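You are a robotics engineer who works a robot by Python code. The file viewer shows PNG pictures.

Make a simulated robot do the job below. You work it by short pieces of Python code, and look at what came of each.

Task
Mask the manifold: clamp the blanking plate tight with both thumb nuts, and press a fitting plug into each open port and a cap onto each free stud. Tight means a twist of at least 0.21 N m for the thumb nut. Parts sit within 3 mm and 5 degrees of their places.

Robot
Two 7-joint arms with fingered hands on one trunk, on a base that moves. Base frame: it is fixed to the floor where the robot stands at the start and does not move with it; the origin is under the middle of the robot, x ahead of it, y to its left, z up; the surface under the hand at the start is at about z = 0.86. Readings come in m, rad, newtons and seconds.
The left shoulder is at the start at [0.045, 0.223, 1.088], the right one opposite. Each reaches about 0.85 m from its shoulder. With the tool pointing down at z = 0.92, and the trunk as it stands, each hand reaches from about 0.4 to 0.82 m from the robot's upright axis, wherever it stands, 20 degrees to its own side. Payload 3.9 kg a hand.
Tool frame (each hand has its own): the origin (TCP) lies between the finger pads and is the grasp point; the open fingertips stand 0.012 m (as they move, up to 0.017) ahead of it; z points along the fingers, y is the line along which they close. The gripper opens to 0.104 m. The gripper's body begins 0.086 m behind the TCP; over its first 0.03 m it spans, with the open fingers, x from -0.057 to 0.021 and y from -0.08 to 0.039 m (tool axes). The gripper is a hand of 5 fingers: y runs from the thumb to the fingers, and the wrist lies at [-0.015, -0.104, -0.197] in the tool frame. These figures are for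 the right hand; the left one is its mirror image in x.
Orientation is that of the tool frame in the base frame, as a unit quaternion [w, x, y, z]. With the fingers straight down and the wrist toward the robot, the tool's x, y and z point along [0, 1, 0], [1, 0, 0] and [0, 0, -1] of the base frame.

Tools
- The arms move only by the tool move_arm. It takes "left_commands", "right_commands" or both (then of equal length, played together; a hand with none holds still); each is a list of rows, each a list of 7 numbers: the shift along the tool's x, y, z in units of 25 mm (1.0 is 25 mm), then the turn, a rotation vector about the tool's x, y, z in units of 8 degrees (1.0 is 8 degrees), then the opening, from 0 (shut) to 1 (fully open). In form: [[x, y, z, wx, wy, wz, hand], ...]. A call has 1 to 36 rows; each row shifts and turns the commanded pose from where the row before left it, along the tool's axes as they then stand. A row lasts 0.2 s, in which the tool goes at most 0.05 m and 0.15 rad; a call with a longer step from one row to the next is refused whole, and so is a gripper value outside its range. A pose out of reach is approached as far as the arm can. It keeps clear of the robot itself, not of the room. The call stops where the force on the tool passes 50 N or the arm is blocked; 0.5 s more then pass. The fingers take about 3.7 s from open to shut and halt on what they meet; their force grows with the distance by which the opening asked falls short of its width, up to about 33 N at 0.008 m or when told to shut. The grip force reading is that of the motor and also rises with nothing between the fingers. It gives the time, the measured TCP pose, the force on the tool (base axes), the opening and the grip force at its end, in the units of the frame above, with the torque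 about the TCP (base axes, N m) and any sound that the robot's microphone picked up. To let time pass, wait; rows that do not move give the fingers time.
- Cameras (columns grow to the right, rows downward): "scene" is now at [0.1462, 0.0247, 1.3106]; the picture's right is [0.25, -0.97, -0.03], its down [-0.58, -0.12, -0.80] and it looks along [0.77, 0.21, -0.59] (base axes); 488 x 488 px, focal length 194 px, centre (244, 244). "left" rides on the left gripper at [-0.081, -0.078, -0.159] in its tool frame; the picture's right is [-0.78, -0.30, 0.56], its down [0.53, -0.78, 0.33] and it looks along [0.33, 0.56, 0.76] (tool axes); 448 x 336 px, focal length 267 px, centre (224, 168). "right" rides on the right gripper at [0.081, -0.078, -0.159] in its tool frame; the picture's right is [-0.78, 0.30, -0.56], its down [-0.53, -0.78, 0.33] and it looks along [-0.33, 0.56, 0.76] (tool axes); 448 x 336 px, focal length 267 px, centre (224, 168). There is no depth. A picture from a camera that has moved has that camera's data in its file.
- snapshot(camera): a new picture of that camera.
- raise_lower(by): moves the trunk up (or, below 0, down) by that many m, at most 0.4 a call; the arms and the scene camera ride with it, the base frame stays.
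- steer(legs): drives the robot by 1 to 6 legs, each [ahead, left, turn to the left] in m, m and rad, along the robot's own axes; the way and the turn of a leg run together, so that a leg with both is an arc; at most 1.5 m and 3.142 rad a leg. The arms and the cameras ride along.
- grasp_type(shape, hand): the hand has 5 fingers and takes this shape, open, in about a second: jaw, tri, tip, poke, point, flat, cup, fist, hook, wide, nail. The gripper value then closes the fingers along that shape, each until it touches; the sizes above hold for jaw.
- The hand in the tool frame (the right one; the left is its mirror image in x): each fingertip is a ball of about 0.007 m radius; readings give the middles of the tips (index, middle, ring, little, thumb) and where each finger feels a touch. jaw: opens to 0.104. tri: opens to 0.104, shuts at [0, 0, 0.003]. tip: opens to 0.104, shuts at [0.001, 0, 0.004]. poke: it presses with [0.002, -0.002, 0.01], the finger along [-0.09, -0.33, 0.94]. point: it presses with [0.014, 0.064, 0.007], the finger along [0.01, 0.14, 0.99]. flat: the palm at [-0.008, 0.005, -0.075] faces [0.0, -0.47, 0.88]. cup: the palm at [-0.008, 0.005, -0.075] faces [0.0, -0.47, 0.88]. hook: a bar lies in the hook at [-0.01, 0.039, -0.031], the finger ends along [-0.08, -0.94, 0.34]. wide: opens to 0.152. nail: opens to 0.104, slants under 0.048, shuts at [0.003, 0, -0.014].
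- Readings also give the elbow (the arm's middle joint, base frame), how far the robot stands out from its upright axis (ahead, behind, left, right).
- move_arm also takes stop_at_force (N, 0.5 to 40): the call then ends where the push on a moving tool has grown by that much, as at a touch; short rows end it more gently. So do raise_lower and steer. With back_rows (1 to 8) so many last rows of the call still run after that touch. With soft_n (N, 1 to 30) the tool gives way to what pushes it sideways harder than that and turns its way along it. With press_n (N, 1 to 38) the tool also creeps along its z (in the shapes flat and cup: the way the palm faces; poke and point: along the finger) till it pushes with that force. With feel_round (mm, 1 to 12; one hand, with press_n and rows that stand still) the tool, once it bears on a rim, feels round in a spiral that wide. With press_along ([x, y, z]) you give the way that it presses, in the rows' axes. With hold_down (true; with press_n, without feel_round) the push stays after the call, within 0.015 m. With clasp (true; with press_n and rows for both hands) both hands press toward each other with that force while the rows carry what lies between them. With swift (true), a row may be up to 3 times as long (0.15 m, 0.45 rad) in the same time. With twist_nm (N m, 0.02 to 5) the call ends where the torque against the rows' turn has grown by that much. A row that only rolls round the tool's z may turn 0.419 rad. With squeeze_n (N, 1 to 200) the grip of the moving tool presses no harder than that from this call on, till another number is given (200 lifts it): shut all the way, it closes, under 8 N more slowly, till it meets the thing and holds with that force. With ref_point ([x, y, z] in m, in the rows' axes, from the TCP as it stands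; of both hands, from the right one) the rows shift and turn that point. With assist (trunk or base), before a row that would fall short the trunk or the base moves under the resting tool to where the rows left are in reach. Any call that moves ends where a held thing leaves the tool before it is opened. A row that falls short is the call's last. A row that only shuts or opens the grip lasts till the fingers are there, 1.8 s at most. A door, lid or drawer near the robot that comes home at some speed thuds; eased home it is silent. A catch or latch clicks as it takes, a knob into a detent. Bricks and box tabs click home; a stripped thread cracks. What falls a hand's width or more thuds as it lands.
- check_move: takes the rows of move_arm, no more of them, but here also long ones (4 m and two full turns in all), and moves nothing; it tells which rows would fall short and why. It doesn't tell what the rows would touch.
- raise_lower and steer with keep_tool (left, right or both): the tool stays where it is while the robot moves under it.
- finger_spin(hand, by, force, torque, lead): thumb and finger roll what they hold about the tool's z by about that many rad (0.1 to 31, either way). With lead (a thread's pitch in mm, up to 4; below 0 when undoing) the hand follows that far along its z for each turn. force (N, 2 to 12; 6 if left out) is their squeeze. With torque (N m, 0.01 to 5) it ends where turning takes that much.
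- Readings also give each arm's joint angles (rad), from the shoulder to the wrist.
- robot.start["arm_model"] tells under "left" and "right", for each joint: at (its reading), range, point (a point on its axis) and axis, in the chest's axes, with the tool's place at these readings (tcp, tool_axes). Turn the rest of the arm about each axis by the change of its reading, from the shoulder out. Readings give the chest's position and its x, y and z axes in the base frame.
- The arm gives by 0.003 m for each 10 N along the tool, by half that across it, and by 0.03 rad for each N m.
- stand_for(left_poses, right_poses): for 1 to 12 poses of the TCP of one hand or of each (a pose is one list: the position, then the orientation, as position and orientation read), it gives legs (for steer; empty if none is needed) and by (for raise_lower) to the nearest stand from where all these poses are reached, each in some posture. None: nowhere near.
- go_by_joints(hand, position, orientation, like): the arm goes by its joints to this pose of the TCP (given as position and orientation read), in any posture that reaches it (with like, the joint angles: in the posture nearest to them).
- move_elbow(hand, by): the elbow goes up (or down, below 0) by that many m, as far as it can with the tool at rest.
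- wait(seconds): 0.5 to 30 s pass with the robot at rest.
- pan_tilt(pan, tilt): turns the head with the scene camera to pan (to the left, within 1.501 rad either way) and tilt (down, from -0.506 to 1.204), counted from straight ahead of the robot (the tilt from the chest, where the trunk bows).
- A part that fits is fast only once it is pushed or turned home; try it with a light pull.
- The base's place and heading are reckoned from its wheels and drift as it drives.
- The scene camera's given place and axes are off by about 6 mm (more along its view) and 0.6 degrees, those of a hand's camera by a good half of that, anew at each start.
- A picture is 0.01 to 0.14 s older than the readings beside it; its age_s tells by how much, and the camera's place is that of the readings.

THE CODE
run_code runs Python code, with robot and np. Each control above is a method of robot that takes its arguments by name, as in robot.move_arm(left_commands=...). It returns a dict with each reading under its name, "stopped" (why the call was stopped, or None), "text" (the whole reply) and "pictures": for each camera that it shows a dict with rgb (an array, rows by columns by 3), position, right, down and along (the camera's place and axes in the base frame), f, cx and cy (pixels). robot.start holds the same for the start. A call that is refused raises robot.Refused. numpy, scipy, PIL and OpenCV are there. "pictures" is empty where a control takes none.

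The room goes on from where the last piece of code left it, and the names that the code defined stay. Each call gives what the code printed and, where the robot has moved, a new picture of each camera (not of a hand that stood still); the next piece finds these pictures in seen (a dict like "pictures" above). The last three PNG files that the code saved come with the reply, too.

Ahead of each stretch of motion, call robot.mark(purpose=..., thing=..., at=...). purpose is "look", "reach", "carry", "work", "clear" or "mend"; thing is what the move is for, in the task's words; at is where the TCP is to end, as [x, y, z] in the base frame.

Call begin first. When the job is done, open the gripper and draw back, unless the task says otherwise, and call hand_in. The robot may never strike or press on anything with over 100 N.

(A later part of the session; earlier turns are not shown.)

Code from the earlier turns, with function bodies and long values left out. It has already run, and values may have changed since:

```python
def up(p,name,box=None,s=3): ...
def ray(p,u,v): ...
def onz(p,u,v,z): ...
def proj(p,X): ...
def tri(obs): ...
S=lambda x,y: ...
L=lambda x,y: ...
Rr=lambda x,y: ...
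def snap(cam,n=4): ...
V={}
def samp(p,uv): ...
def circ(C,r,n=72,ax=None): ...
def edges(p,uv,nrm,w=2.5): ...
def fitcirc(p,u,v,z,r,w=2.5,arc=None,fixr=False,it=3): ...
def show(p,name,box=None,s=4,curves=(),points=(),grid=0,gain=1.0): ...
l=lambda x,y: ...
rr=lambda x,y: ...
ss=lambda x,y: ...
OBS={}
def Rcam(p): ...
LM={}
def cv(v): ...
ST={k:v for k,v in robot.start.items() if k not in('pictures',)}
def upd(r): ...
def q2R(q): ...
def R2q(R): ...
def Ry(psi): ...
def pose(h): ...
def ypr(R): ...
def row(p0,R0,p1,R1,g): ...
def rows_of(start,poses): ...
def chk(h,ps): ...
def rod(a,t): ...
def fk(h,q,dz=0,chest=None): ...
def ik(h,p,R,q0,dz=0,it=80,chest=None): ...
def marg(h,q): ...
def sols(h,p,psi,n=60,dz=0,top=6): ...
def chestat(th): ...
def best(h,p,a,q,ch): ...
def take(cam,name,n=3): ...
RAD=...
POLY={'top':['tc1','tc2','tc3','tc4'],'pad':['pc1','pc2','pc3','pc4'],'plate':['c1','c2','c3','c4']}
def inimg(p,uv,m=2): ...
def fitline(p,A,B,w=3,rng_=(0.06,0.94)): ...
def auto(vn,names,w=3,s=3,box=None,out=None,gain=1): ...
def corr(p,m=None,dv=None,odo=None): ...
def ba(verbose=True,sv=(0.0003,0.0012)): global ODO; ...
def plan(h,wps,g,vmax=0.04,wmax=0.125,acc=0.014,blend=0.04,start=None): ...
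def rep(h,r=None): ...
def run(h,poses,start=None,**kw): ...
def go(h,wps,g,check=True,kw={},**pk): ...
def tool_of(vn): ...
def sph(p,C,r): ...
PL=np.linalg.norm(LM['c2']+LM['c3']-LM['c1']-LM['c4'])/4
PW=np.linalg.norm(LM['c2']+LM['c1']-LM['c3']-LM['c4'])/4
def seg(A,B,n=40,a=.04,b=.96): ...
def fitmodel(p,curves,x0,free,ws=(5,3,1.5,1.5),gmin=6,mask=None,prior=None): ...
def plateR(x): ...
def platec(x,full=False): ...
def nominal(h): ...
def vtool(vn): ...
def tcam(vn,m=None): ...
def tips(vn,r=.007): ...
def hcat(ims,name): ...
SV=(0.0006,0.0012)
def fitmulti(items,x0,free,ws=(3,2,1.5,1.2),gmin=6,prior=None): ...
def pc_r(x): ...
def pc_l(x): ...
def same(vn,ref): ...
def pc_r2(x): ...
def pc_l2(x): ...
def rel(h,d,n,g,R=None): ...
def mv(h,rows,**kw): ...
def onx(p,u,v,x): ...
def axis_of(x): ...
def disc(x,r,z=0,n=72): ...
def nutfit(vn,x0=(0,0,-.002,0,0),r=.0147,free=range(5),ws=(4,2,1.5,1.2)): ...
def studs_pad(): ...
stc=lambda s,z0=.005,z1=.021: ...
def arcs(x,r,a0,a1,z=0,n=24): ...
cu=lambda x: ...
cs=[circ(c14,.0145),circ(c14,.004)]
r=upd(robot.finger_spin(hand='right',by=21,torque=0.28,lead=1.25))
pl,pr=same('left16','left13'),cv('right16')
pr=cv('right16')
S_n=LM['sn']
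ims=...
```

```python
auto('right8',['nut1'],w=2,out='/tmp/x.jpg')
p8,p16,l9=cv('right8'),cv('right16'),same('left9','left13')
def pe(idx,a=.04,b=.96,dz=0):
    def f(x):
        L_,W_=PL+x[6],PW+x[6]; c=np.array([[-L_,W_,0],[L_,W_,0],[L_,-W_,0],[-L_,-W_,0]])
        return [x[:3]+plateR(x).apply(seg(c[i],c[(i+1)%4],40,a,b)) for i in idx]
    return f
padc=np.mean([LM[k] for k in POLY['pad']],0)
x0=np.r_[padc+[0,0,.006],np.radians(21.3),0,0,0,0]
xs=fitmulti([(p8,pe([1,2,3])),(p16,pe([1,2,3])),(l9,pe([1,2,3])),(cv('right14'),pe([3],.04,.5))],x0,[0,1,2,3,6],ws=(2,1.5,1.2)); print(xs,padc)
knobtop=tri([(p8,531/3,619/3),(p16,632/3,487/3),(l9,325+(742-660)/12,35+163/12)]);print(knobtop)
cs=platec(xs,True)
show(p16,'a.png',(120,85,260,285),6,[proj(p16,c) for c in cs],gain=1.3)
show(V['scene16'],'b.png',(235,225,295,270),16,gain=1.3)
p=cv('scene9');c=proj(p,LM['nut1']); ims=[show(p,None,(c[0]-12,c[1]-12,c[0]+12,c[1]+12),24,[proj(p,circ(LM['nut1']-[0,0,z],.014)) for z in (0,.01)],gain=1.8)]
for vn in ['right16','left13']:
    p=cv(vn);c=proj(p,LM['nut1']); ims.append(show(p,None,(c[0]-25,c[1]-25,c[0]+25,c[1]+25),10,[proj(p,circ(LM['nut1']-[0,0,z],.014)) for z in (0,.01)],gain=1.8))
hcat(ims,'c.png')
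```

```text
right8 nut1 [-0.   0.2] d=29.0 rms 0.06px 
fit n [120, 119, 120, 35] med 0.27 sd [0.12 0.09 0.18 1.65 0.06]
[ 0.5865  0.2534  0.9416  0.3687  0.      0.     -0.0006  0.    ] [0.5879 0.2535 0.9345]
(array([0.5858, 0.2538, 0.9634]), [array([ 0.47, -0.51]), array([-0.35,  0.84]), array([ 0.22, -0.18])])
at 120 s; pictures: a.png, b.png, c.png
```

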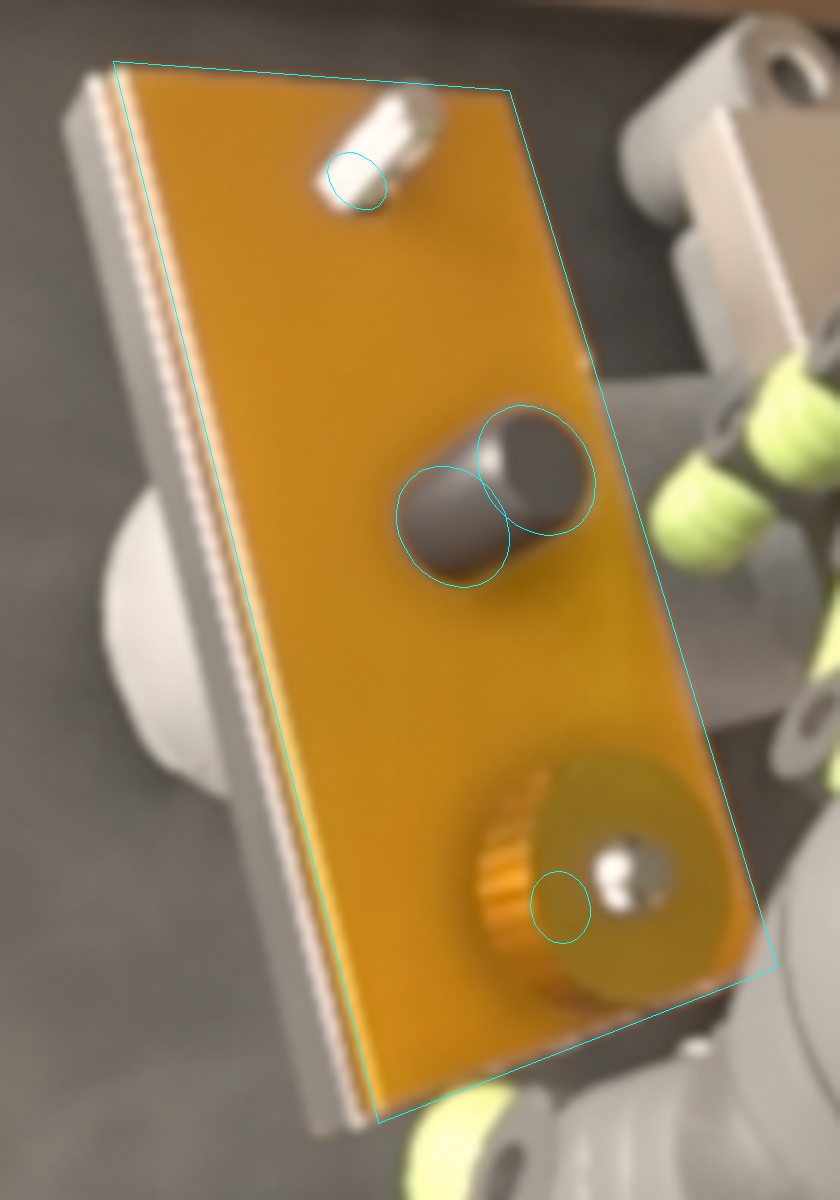

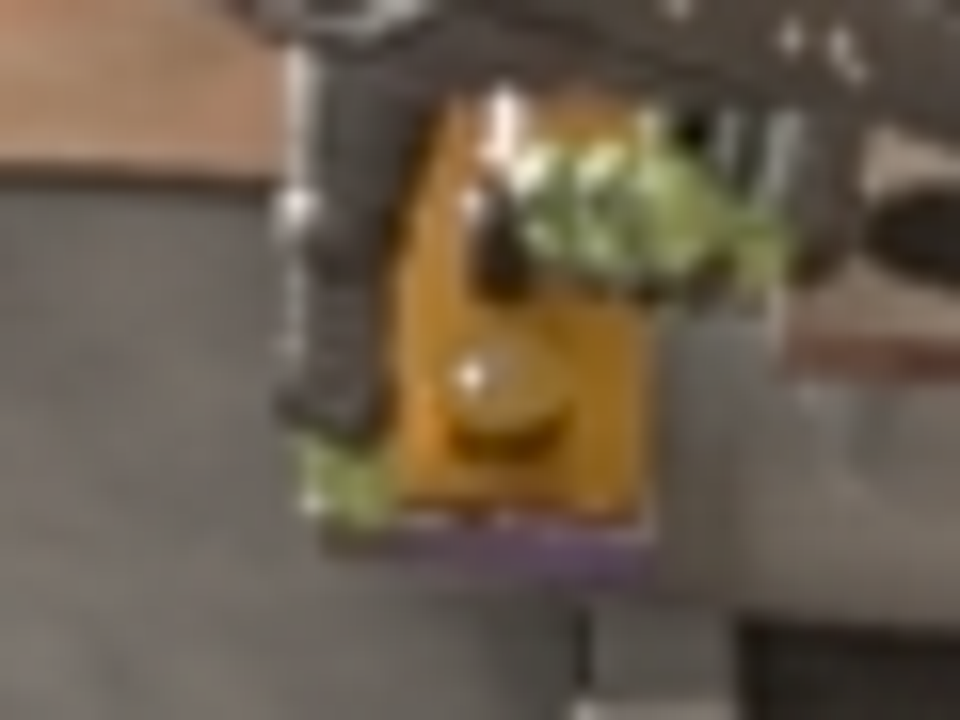

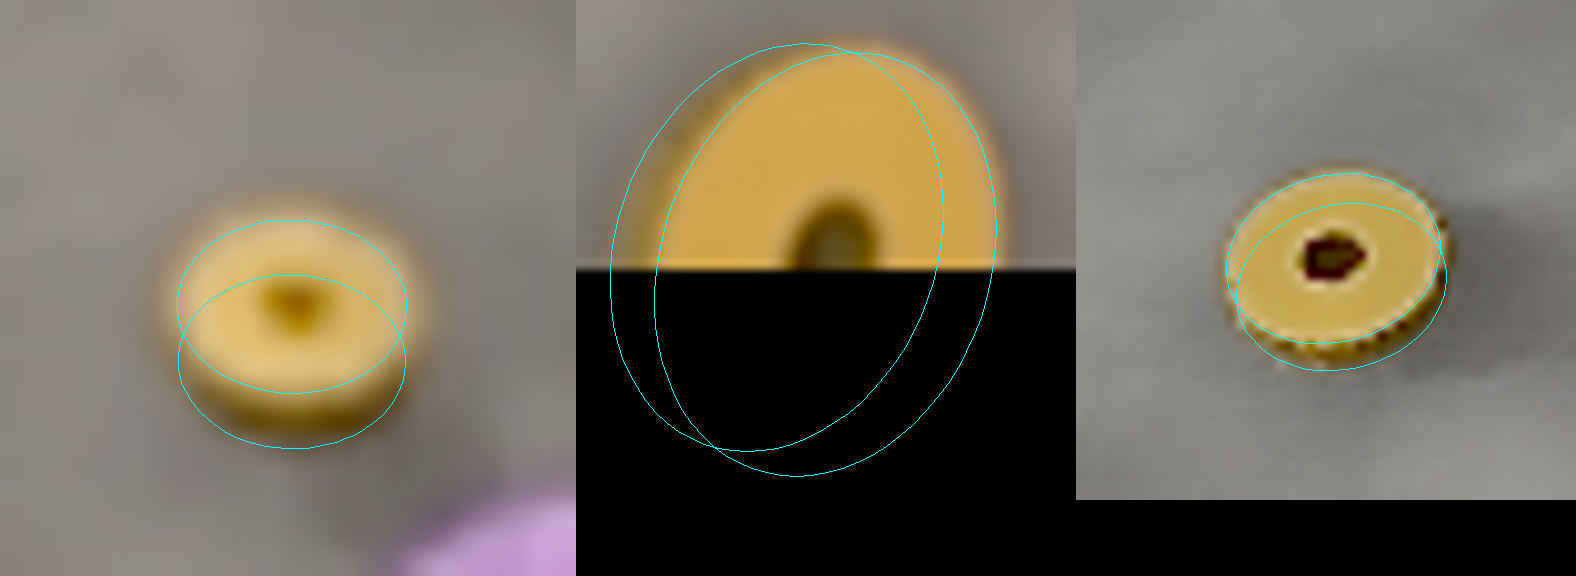

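```python
robot.mark(purpose='work',thing='thumb nut',at=[0.5415,0.235,0.955])
s0=vtool('right16'); tg=np.array([S_n[0],S_n[1],0.955])-Ry(48).apply([0,0.0015,0])
ps=plan('right',[(s0[0]+[-.003,0,.018],-12),(tg+[0,0,.028],48)],0.7,start=s0,blend=0.01)
print(robot.check_move(right_commands=rows_of(s0,ps))['text'][:30])
r=run('right',ps,start=s0)
r=upd(robot.grasp_type(shape='tri',hand='right'))
r=mv('right',[[0,0,0,0,0,0,0.36]])
take('right','right17');take('left','left17')
auto('right17',['nut1'],w=3,out='/tmp/x.jpg');ba(verbose=False,sv=SV)
pr=cv('right17'); s0=vtool('right17'); print(s0[0],tg)
show(pr,'a.png',(140,140,300,300),7,[proj(pr,circ([S_n[0],S_n[1],z],r_)) for z,r_ in [(.9565,.014),(.947,.014),(S_n[2],.003)]])
```

```text
every row is in reach
right fi
t 122.3 right [0.5416 0.234  0.9815] ypr [48.2  0.2  0.2] F [0.2, 0.9, 0.0] T [0.02, -0.02, 0.02] w 0.0716 gf 0.1
   right joints allow a turn about the tool's z of : [1.396, -0.349]
t 124.9 right [0.5416 0.2338 0.9816] ypr [48.1  0.2  0.3] F [-0.3, 0.0, 1.0] T [0.0, 0.01, 0.0] w 0.038 gf 0.0
   left_mean force : [0.05, -0.19, 0.01]
   right_mean force : [-0.19, -0.15, 0.03]
   right joints allow a turn about the tool's z of : [1.396, -0.349]
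right17 nut1 [ 0.5 -0.1] d=29.0 rms 0.08px 
cost 145.6 dof 288 odo [-0.3878  1.3778 -2.7709]
scene [-3.7  3.9 -4.2 -7.  -6.3 -6.5] +- [1.7 2.3 1.6 3.3 3.  1.9]
left [-1.5 -1.3  0.7 -1.8 -3.3  0. ] +- [1.5 1.3 1.8 2.6 2.8 2.1]
right [-0.3  0.3  2.   1.7 -7.3  3.1] +- [1.2 0.9 1.6 1.8 1.9 1.8]
  big resid left1 pc1 [-0.9  0.6]
[0.5415 0.234  0.9825] [0.5413 0.2348 0.955 ]
at 125 s; pictures: scene, right, a.png
```

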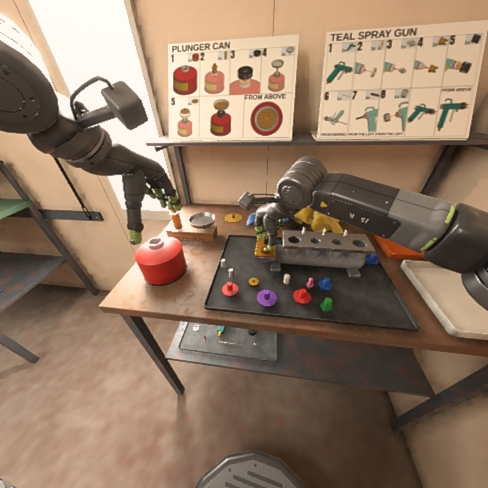

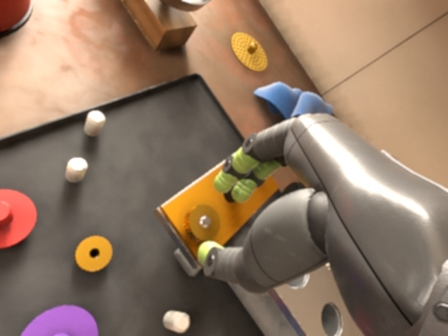

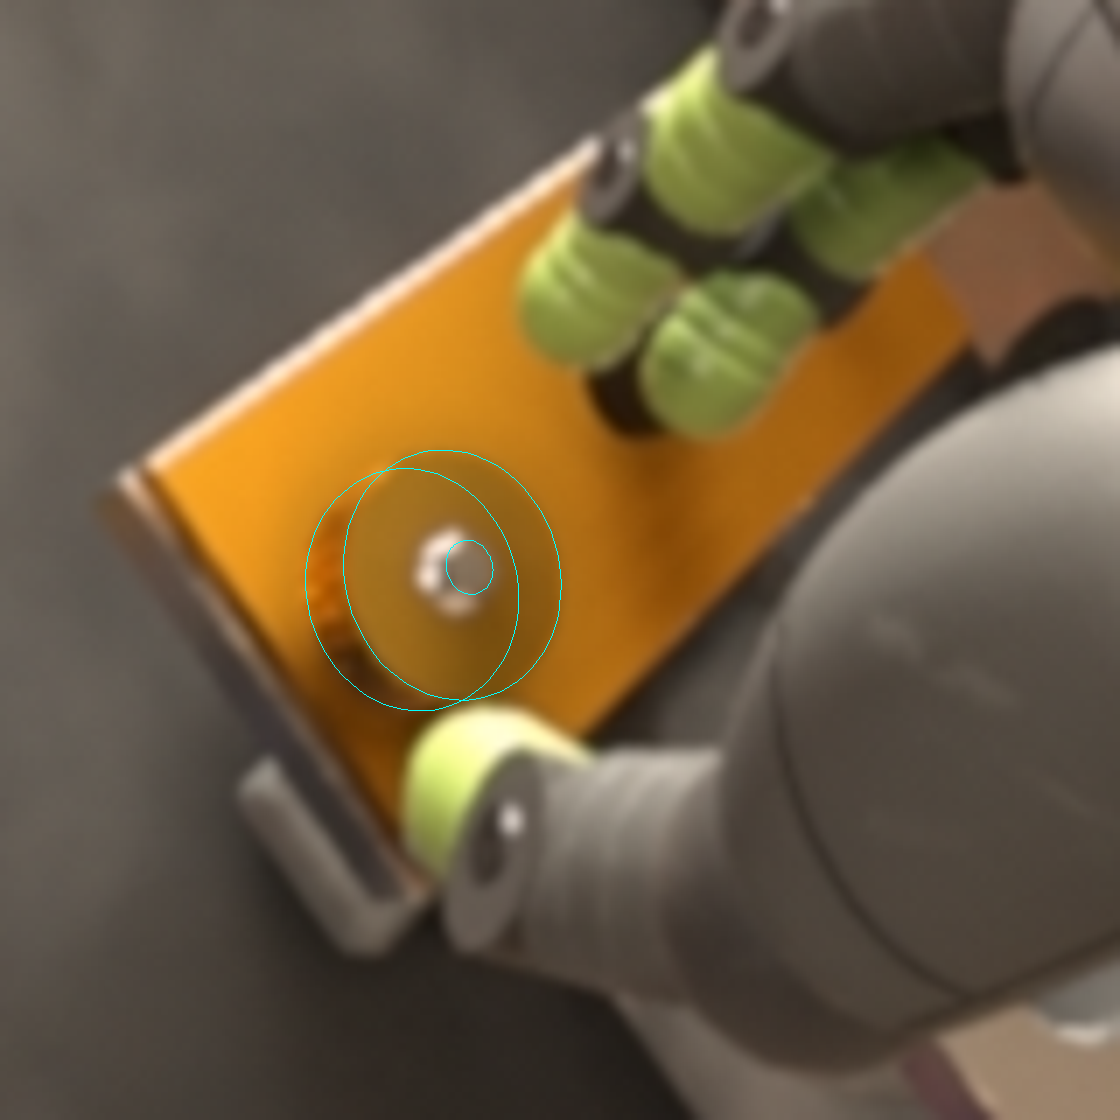

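```python
r=mv('right',rel('right',[-.0004,0,-.008],1,0.36)+rel('right',[0,0,-.012],1,0.36)+rel('right',[0,0,-.0075],1,0.34)+[[0,0,0,0,0,0,0]],squeeze_n=28)
print(ST['right_fingertips'])
take('right','right18');take('left','left18')
hcat([show(V['left18'],None,(325,35,380,90),12,gain=1.3,grid=10),show(V['right18'],None,(185,175,265,255),9,gain=1.3,grid=10)],'a.png')
```

```text
t 128.0 right [0.5416 0.2346 0.9533] ypr [48.2  0.1  0.2] F [-0.5, 0.2, 0.0] T [0.04, -0.03, 0.11] w 0.0187 gf 27.7
   right_touch : [[0.0072, 0.0133, 0.0041], [-0.0067, 0.0133, 0.0031], None, None, [-0.0002, -0.0117, 0.0016]]
   right joints allow a turn about the tool's z of : [1.571, -0.349]
[[0.0092, 0.0171, 0.0041], [-0.0093, 0.0178, 0.0031], [-0.0247, -0.0064, -0.0649], [-0.0374, -0.0075, -0.0702], [-0.0014, -0.0164, 0.0023]]
at 128 s; pictures: scene, right, a.png
```

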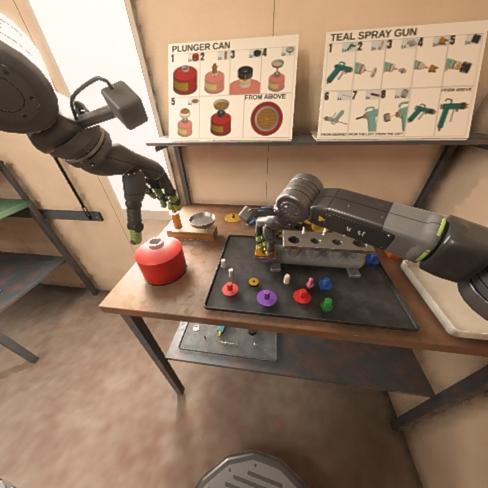

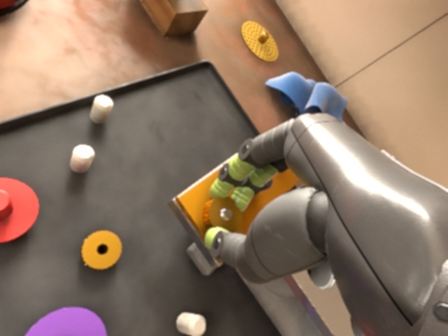

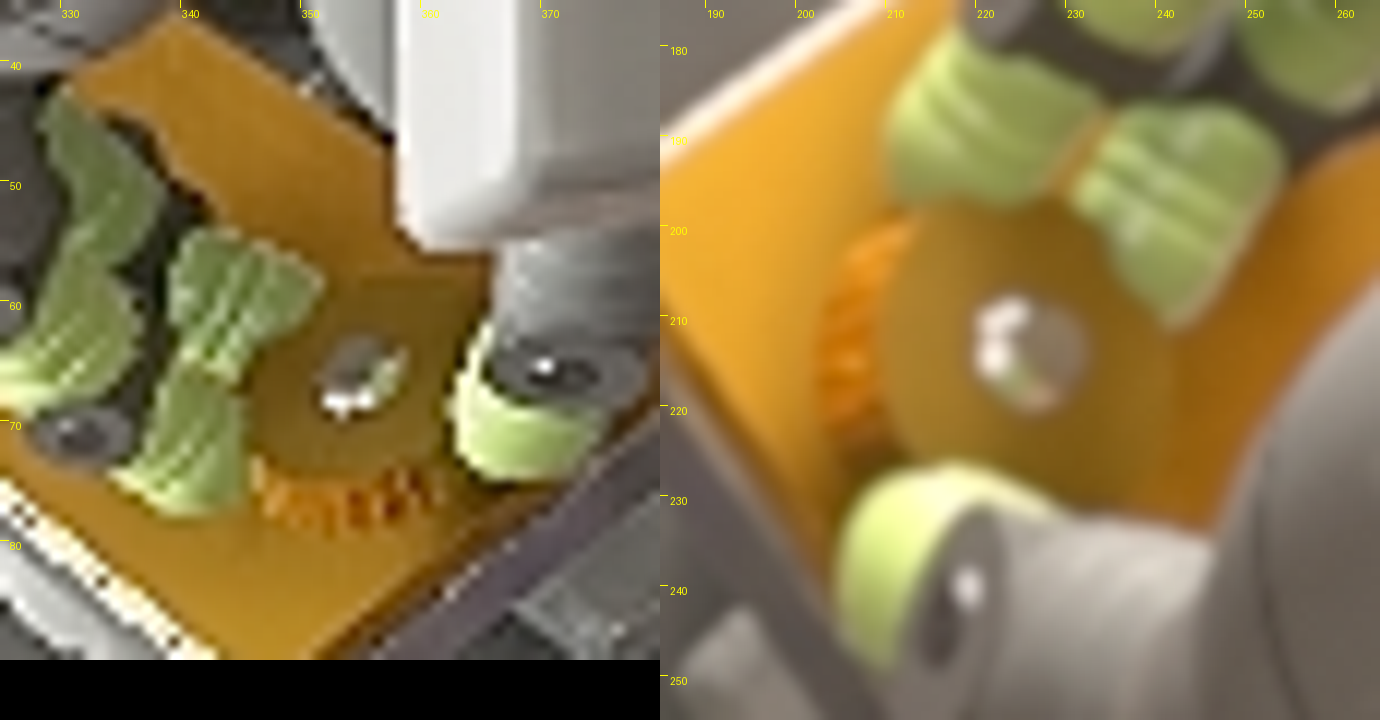

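```python
r=mv('right',[[0,0,0,0,0,0.19,0]]*20,twist_nm=0.2,ref_point=[0,0.002,0])
print(ST['right_fingertips'])
take('right','right19');take('left','left19')
hcat([show(V['left19'],None,(325,35,380,90),12,gain=1.3,grid=10),show(V['right19'],None,(185,175,265,255),9,gain=1.3,grid=10)],'a.png')
```

```text
t 130.7 right [0.538  0.2353 0.9542] ypr [38.4 -0.2  0.2] F [-2.2, 3.4, 0.1] T [0.03, -0.01, 0.14] w 0.0187 gf 28.0
  STOPPED stopped in row 8 (right hand): the torque grew by the amount asked; the commanded pose is now the measured one
   right_touch : [[0.0061, 0.0126, 0.0026], [-0.008, 0.0159, 0.0038], None, None, [0.0001, -0.0107, 0.0018]]
   right joints allow a turn about the tool's z of : [1.396, -0.524]
   stopped in row 8 (right hand) : the torque grew by the amount asked; the commanded pose is now the measured one
[[0.0088, 0.0147, 0.0033], [-0.0072, 0.0189, 0.004], [-0.0252, -0.0026, -0.0658], [-0.037, -0.0064, -0.0715], [0.0015, -0.0157, 0.0023]]
at 131 s; pictures: scene, right, a.png
```

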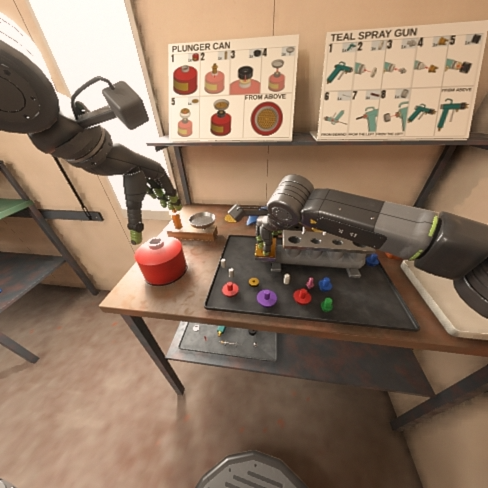

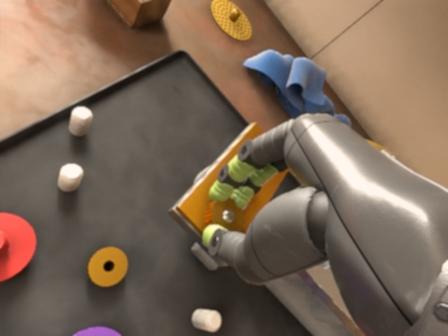

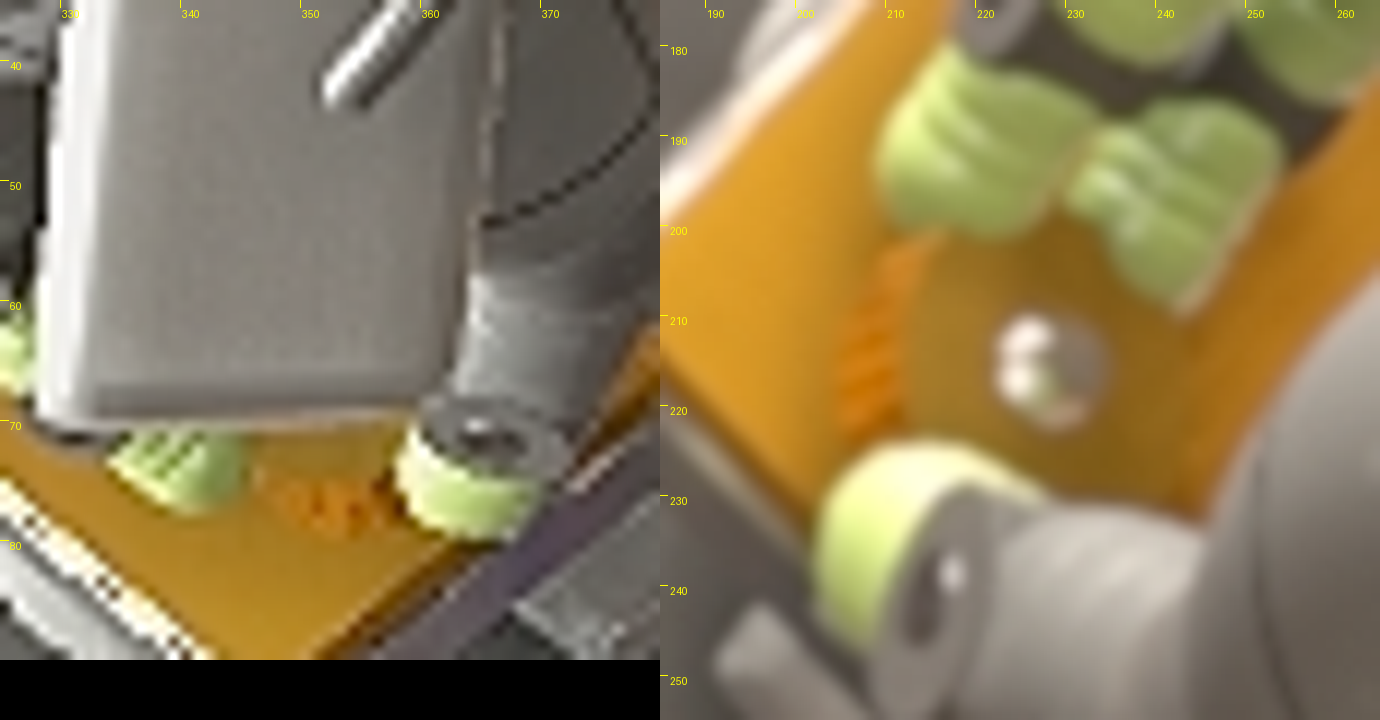

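```python
r=mv('right',[[-0.012,0,0,0,0,0.15,0]]*3,twist_nm=0.26,ref_point=[-0.002,0.002,0])
print(ST['right_fingertips'])
take('right','right20')
hcat([show(V[v],None,(185,175,265,255),9,gain=1.3,grid=10) for v in ['right19','right20']],'a.png')
```

```text
t 131.7 right [0.5378 0.2355 0.9545] ypr [34.8 -0.1  0.3] F [-3.3, 3.1, -0.9] T [0.03, -0.09, 0.2] w 0.0175 gf 28.0
   right_touch : [[0.0069, 0.0121, 0.0037], [-0.0069, 0.0151, 0.0042], None, None, [0.0, -0.0116, 0.0021]]
   right joints allow a turn about the tool's z of : [1.222, -0.524]
[[0.0105, 0.0142, 0.0051], [-0.0072, 0.0189, 0.004], [-0.0252, -0.0026, -0.0658], [-0.037, -0.0064, -0.0715], [0.0005, -0.016, 0.0017]]
at 132 s; pictures: scene, right, a.png
```

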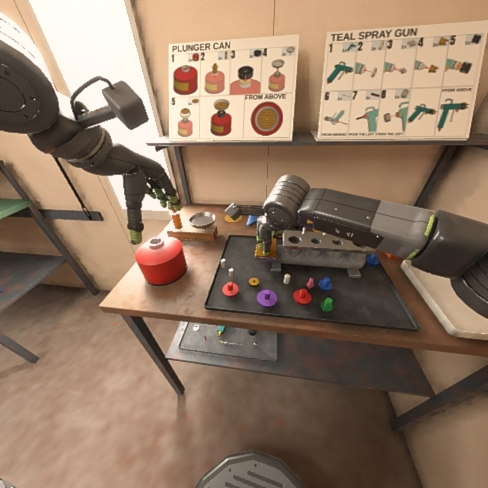

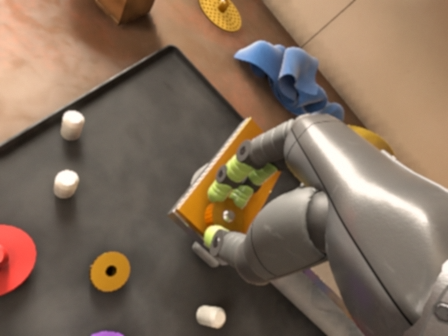

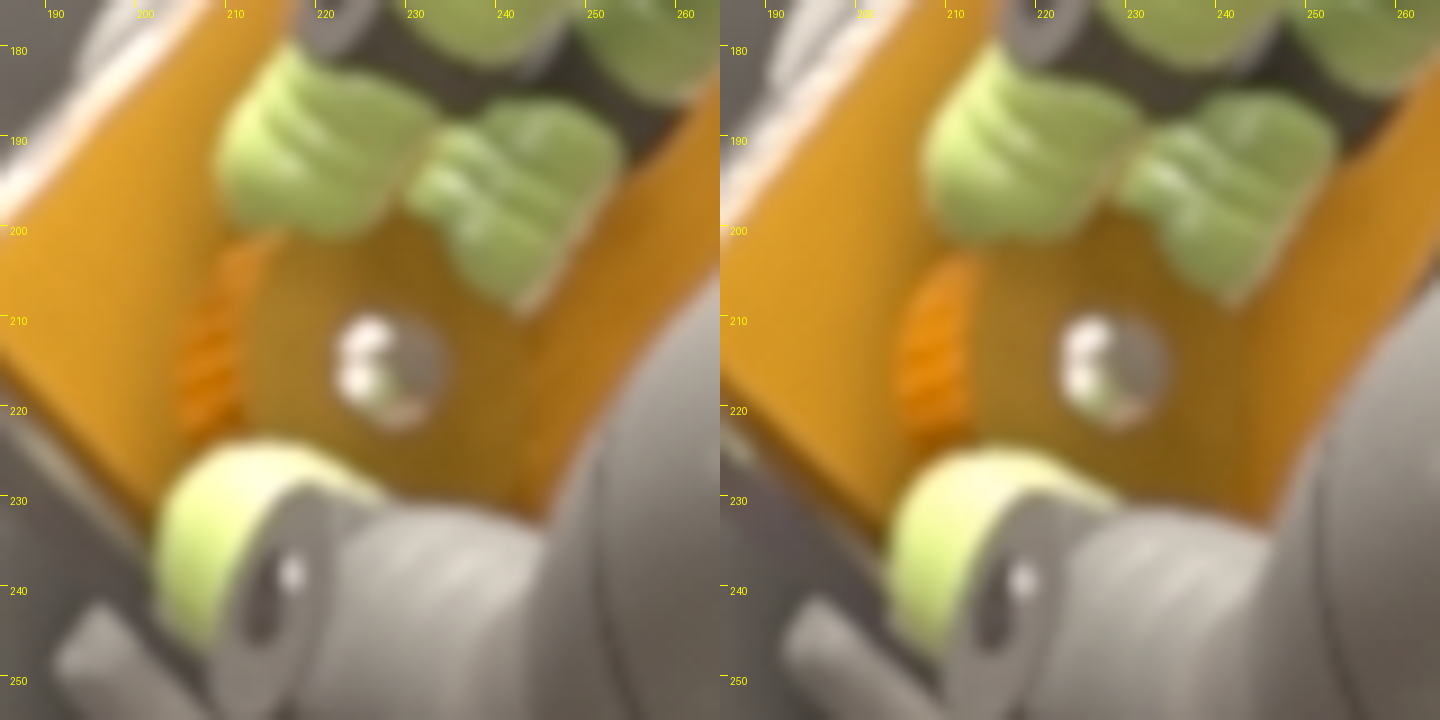

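```python
r=mv('right',[[-0.008,0,0,0,0,0.19,0]]*4,twist_nm=0.2,ref_point=[-0.002,0.002,0])
print(ST['right_fingertips'])
take('right','right21')
hcat([show(V[v],None,(185,175,265,255),9,gain=1.3,grid=10) for v in ['right20','right21']],'a.png')
```

```text
t 132.8 right [0.5398 0.2363 0.9555] ypr [29.2 -0.2  0.5] F [-3.7, 2.9, -0.6] T [0.03, -0.14, 0.24] w 0.0173 gf 28.2
   right_touch : [[0.007, 0.0126, 0.0029], [-0.0062, 0.0159, 0.0043], None, None, [-0.0011, -0.0112, 0.0024]]
   right joints allow a turn about the tool's z of : [1.222, -0.698]
[[0.0108, 0.0138, 0.0028], [-0.0057, 0.0199, 0.004], [-0.0252, -0.0026, -0.0658], [-0.037, -0.0064, -0.0715], [-0.0009, -0.0167, 0.0017]]
at 133 s; pictures: scene, right, a.png
```

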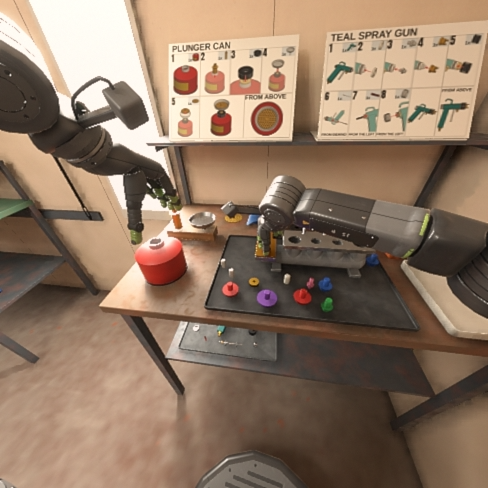

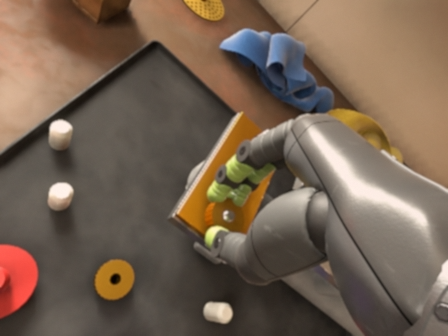

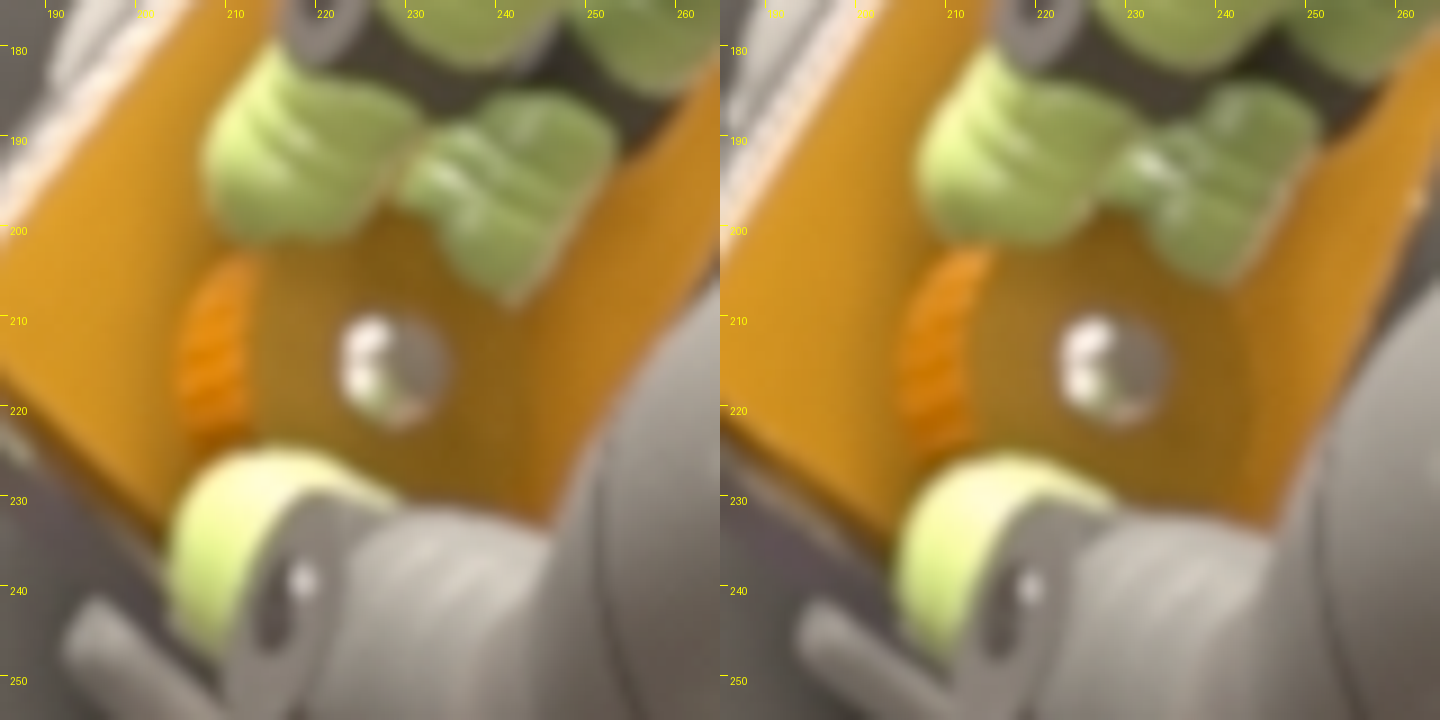

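```python
r=mv('right',[[0,0,0,0,0,0.22,0]]*4,twist_nm=0.16,ref_point=[-0.002,0.002,0],squeeze_n=200)
print(ST['right_fingertips'])
take('right','right22');take('left','left22')
hcat([show(V[v],None,(185,175,265,255),9,gain=1.3,grid=10) for v in ['right21','right22']],'a.png')
```

```text
t 134.5 right [0.5398 0.2362 0.9551] ypr [21.9 -0.1  0.5] F [-2.6, 3.2, -0.6] T [0.0, 0.02, 0.18] w 0.0164 gf 33.2
   right_touch : [[0.0096, 0.0107, 0.0035], [-0.0141, 0.0127, 0.0023], None, None, [0.0003, -0.0105, 0.0017]]
   right joints allow a turn about the tool's z of : [1.047, -0.698]
[[0.0116, 0.0126, 0.0023], [-0.0159, 0.0151, 0.002], [-0.0252, -0.0026, -0.0658], [-0.037, -0.0064, -0.0715], [0.0027, -0.0148, 0.0022]]
at 135 s; pictures: scene, right, a.png
```

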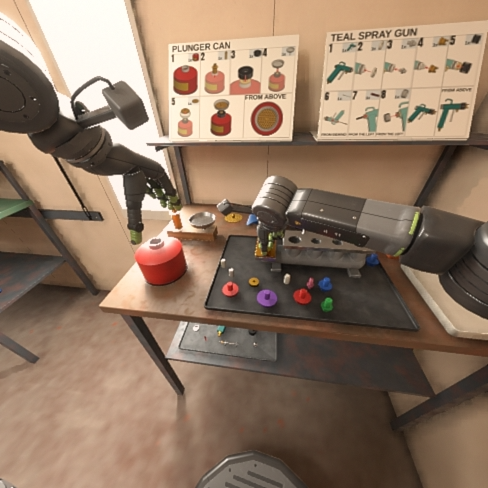

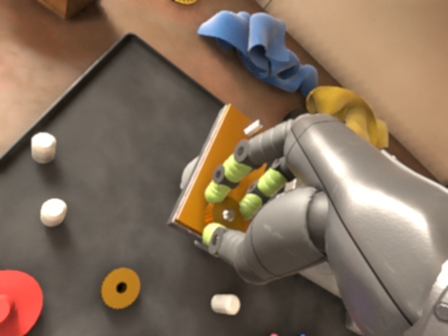

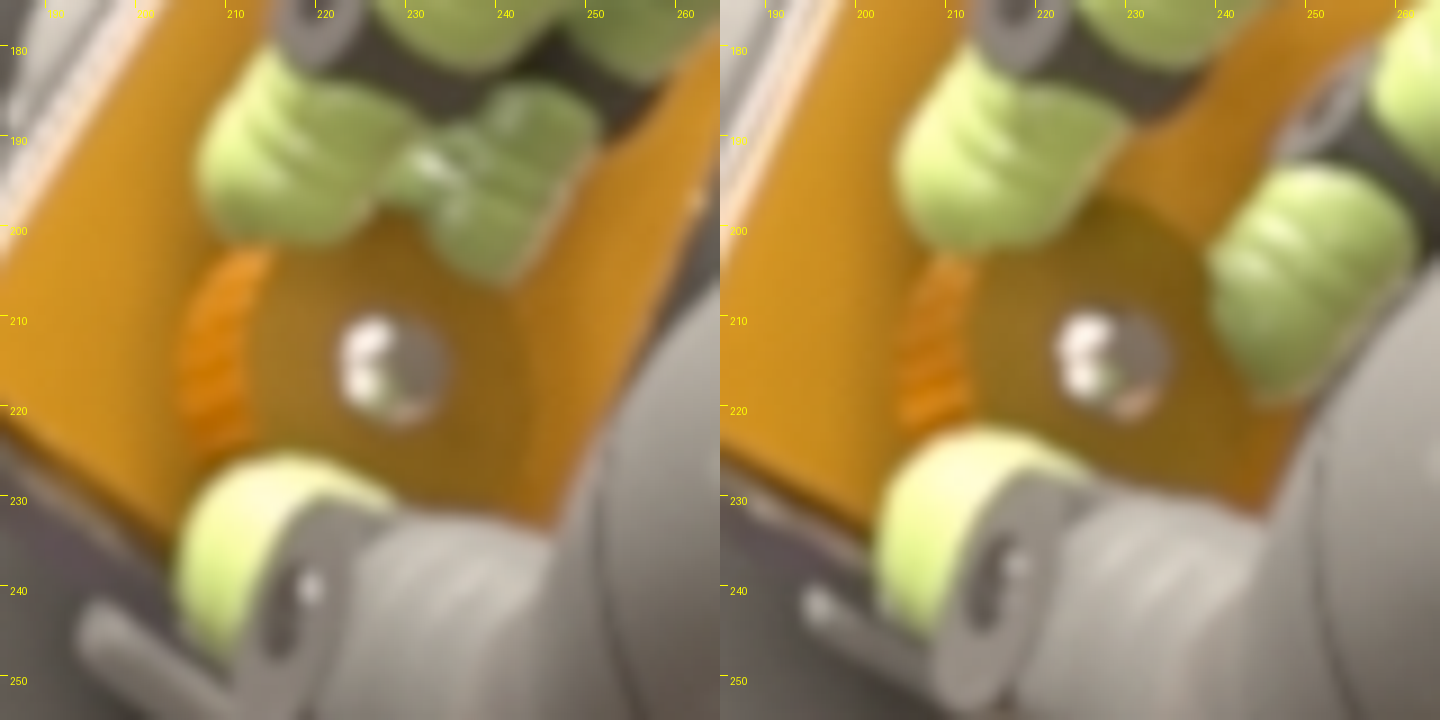

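```python
r=mv('right',[[-0.008,0,0,0,0,0.25,0]]*5,twist_nm=0.18,ref_point=[-0.002,0.002,0])
print(ST['right_fingertips'])
take('right','right23');take('left','left23')
hcat([show(V[v],None,(185,175,265,255),9,gain=1.3,grid=10) for v in ['right22','right23']],'a.png')
```

```text
t 136.1 right [0.5388 0.2391 0.9552] ypr [12.3  0.   0.6] F [-2.8, 14.5, 0.3] T [0.1, -0.03, 0.4] w 0.0171 gf 33.0
   right_touch : [[0.0051, 0.013, 0.0028], [-0.0139, 0.0139, 0.0033], None, None, [-0.0024, -0.0101, 0.0017]]
   right joints allow a turn about the tool's z of : [0.873, -0.873]
[[0.0083, 0.0132, 0.0034], [-0.0164, 0.0181, 0.0033], [-0.0252, -0.0026, -0.0658], [-0.037, -0.0064, -0.0715], [-0.0031, -0.0148, 0.0015]]
at 136 s; pictures: scene, right, a.png
```

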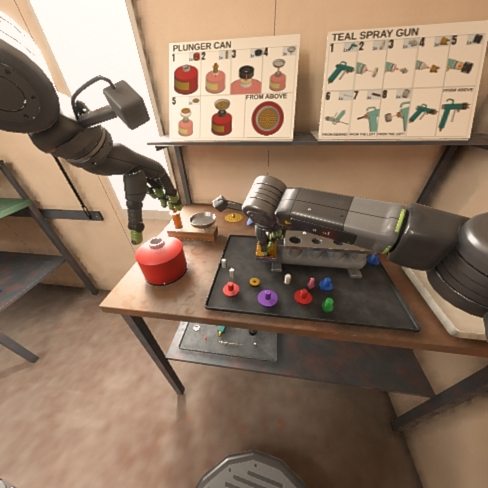

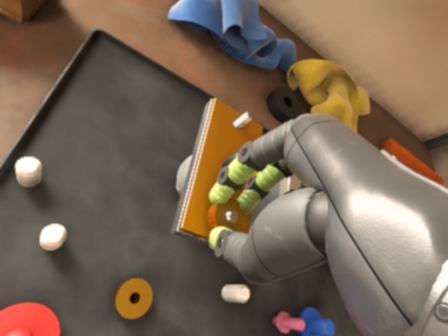

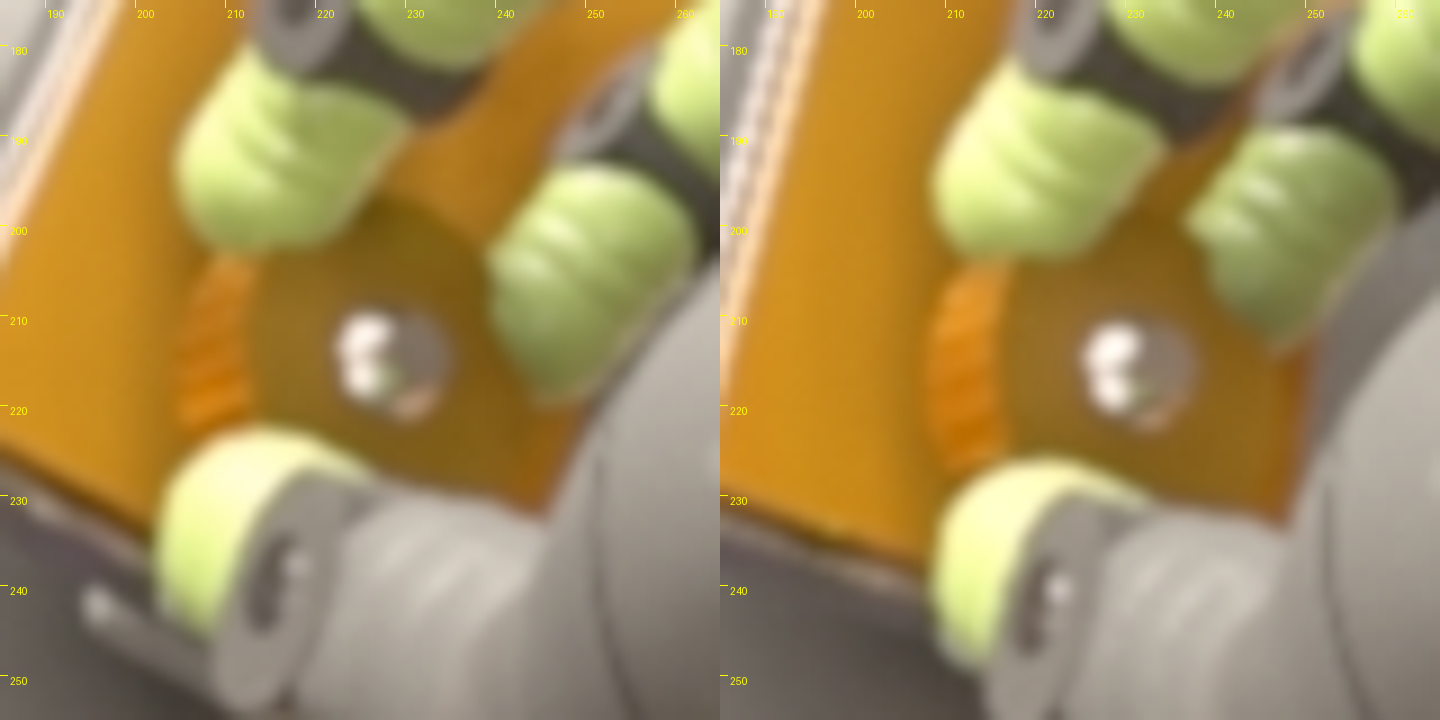

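```python
p0,R0=pose('right')
robot.mark(purpose='clear',thing='thumb nut',at=[float(p0[0]),float(p0[1]),1.0])
r=mv('right',[[0,0,0,0,0,0,0.33]])
b2=LM['blue2f']
robot.mark(purpose='reach',thing='plug',at=[float(b2[0]),float(b2[1]),0.895])
p0,R0=pose('right')
r=go('right',[(p0+[0,0,.08],12),([b2[0]-.005,b2[1]-.008,1.04],None),([b2[0]-.002,b2[1]-.005,0.985],12)],0.33)
take('right','right24');take('left','left24');take('scene','scene24')
show(V['right24'],'a.png',None,3,gain=1.3)
hcat([show(V[v],None,(285,15,395,110),6,gain=1.3) for v in ['left9','left24']],'b.png')
n1=LM['nut1']
q1,e=best('left',[n1[0],n1[1],0.99],5,[1.67,0.7,-1.57,1.98,0.93,-1.34,1.28],None); print(q1,e)
q0=np.array(ST['left_joint angles'])
for t in np.linspace(0,1,11):
    p,R,J,A=fk('left',q0+(q1-q0)*t); print(np.round(p,3),np.round(R[:,2],2),'wrist',np.round(J[5],2),'elbow',np.round(J[3],2))
print('can top',tri([(cv('scene1'),158,243),(cv('left0'),151,323),(cv('scene0'),89,263)]))
```

```text
t 138.4 right [0.5386 0.2362 0.9598] ypr [11.9 -0.7  0.4] F [0.1, -2.5, 6.2] T [0.02, -0.22, -0.1] w 0.0363 gf 0.1
   left_mean force : [0.09, -0.18, 0.18]
   right_mean force : [2.97, 0.67, 6.63]
   right_touch : [None, [-0.0045, 0.04, -0.0013], None, None, None]
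   right joints allow a turn about the tool's z of : [0.873, -0.873]
t 142.5 right [ 0.7279 -0.0636  0.9771] ypr [11.2  0.7 -0.2] F [0.8, 0.0, 0.7] T [0.04, 0.01, 0.03] w 0.0347 gf 0.1
   right joints allow a turn about the tool's z of : [1.396, -0.349]
[ 1.9586  0.7039 -1.5795  1.9127  1.2511 -1.3376  1.093 ] 2.4003440318681576e-07
[0.318 0.353 1.137] [ 0. -0. -1.] wrist [0.21 0.34 1.33] elbow [-0.06  0.46  1.31]
[0.304 0.415 1.136] [ 0.09 -0.1  -0.99] wrist [0.18 0.41 1.32] elbow [-0.1   0.49  1.26]
[0.295 0.456 1.116] [ 0.16 -0.21 -0.97] wrist [0.17 0.46 1.3 ] elbow [-0.12  0.51  1.21]
[0.3   0.475 1.086] [ 0.19 -0.32 -0.93] wrist [0.17 0.49 1.26] elbow [-0.12  0.53  1.16]
[0.319 0.472 1.053] [ 0.2  -0.41 -0.89] wrist [0.18 0.51 1.23] elbow [-0.1   0.54  1.12]
[0.348 0.448 1.024] [ 0.17 -0.48 -0.86] wrist [0.22 0.5  1.2 ] elbow [-0.06  0.55  1.08]
[0.382 0.407 1.005] [ 0.12 -0.5  -0.86] wrist [0.26 0.47 1.18] elbow [-0.01  0.55  1.06]
[0.414 0.358 0.994] [ 0.05 -0.47 -0.88] wrist [0.3  0.43 1.17] elbow [0.05 0.55 1.06]
[0.439 0.309 0.988] [-0.   -0.37 -0.93] wrist [0.33 0.37 1.18] elbow [0.1  0.53 1.08]
[0.459 0.267 0.987] [-0.02 -0.21 -0.98] wrist [0.36 0.31 1.18] elbow [0.15 0.51 1.11]
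[0.475 0.24  0.99 ] [-0.  0. -1.] wrist [0.37 0.25 1.19] elbow [0.18 0.48 1.16]
can top (array([0.3961, 0.5166, 0.9799]), [array([-0.74, -0.63]), array([ 0.71, -0.31]), array([0.68, 0.34])])
at 143 s; pictures: scene, right, a.png, b.png
```

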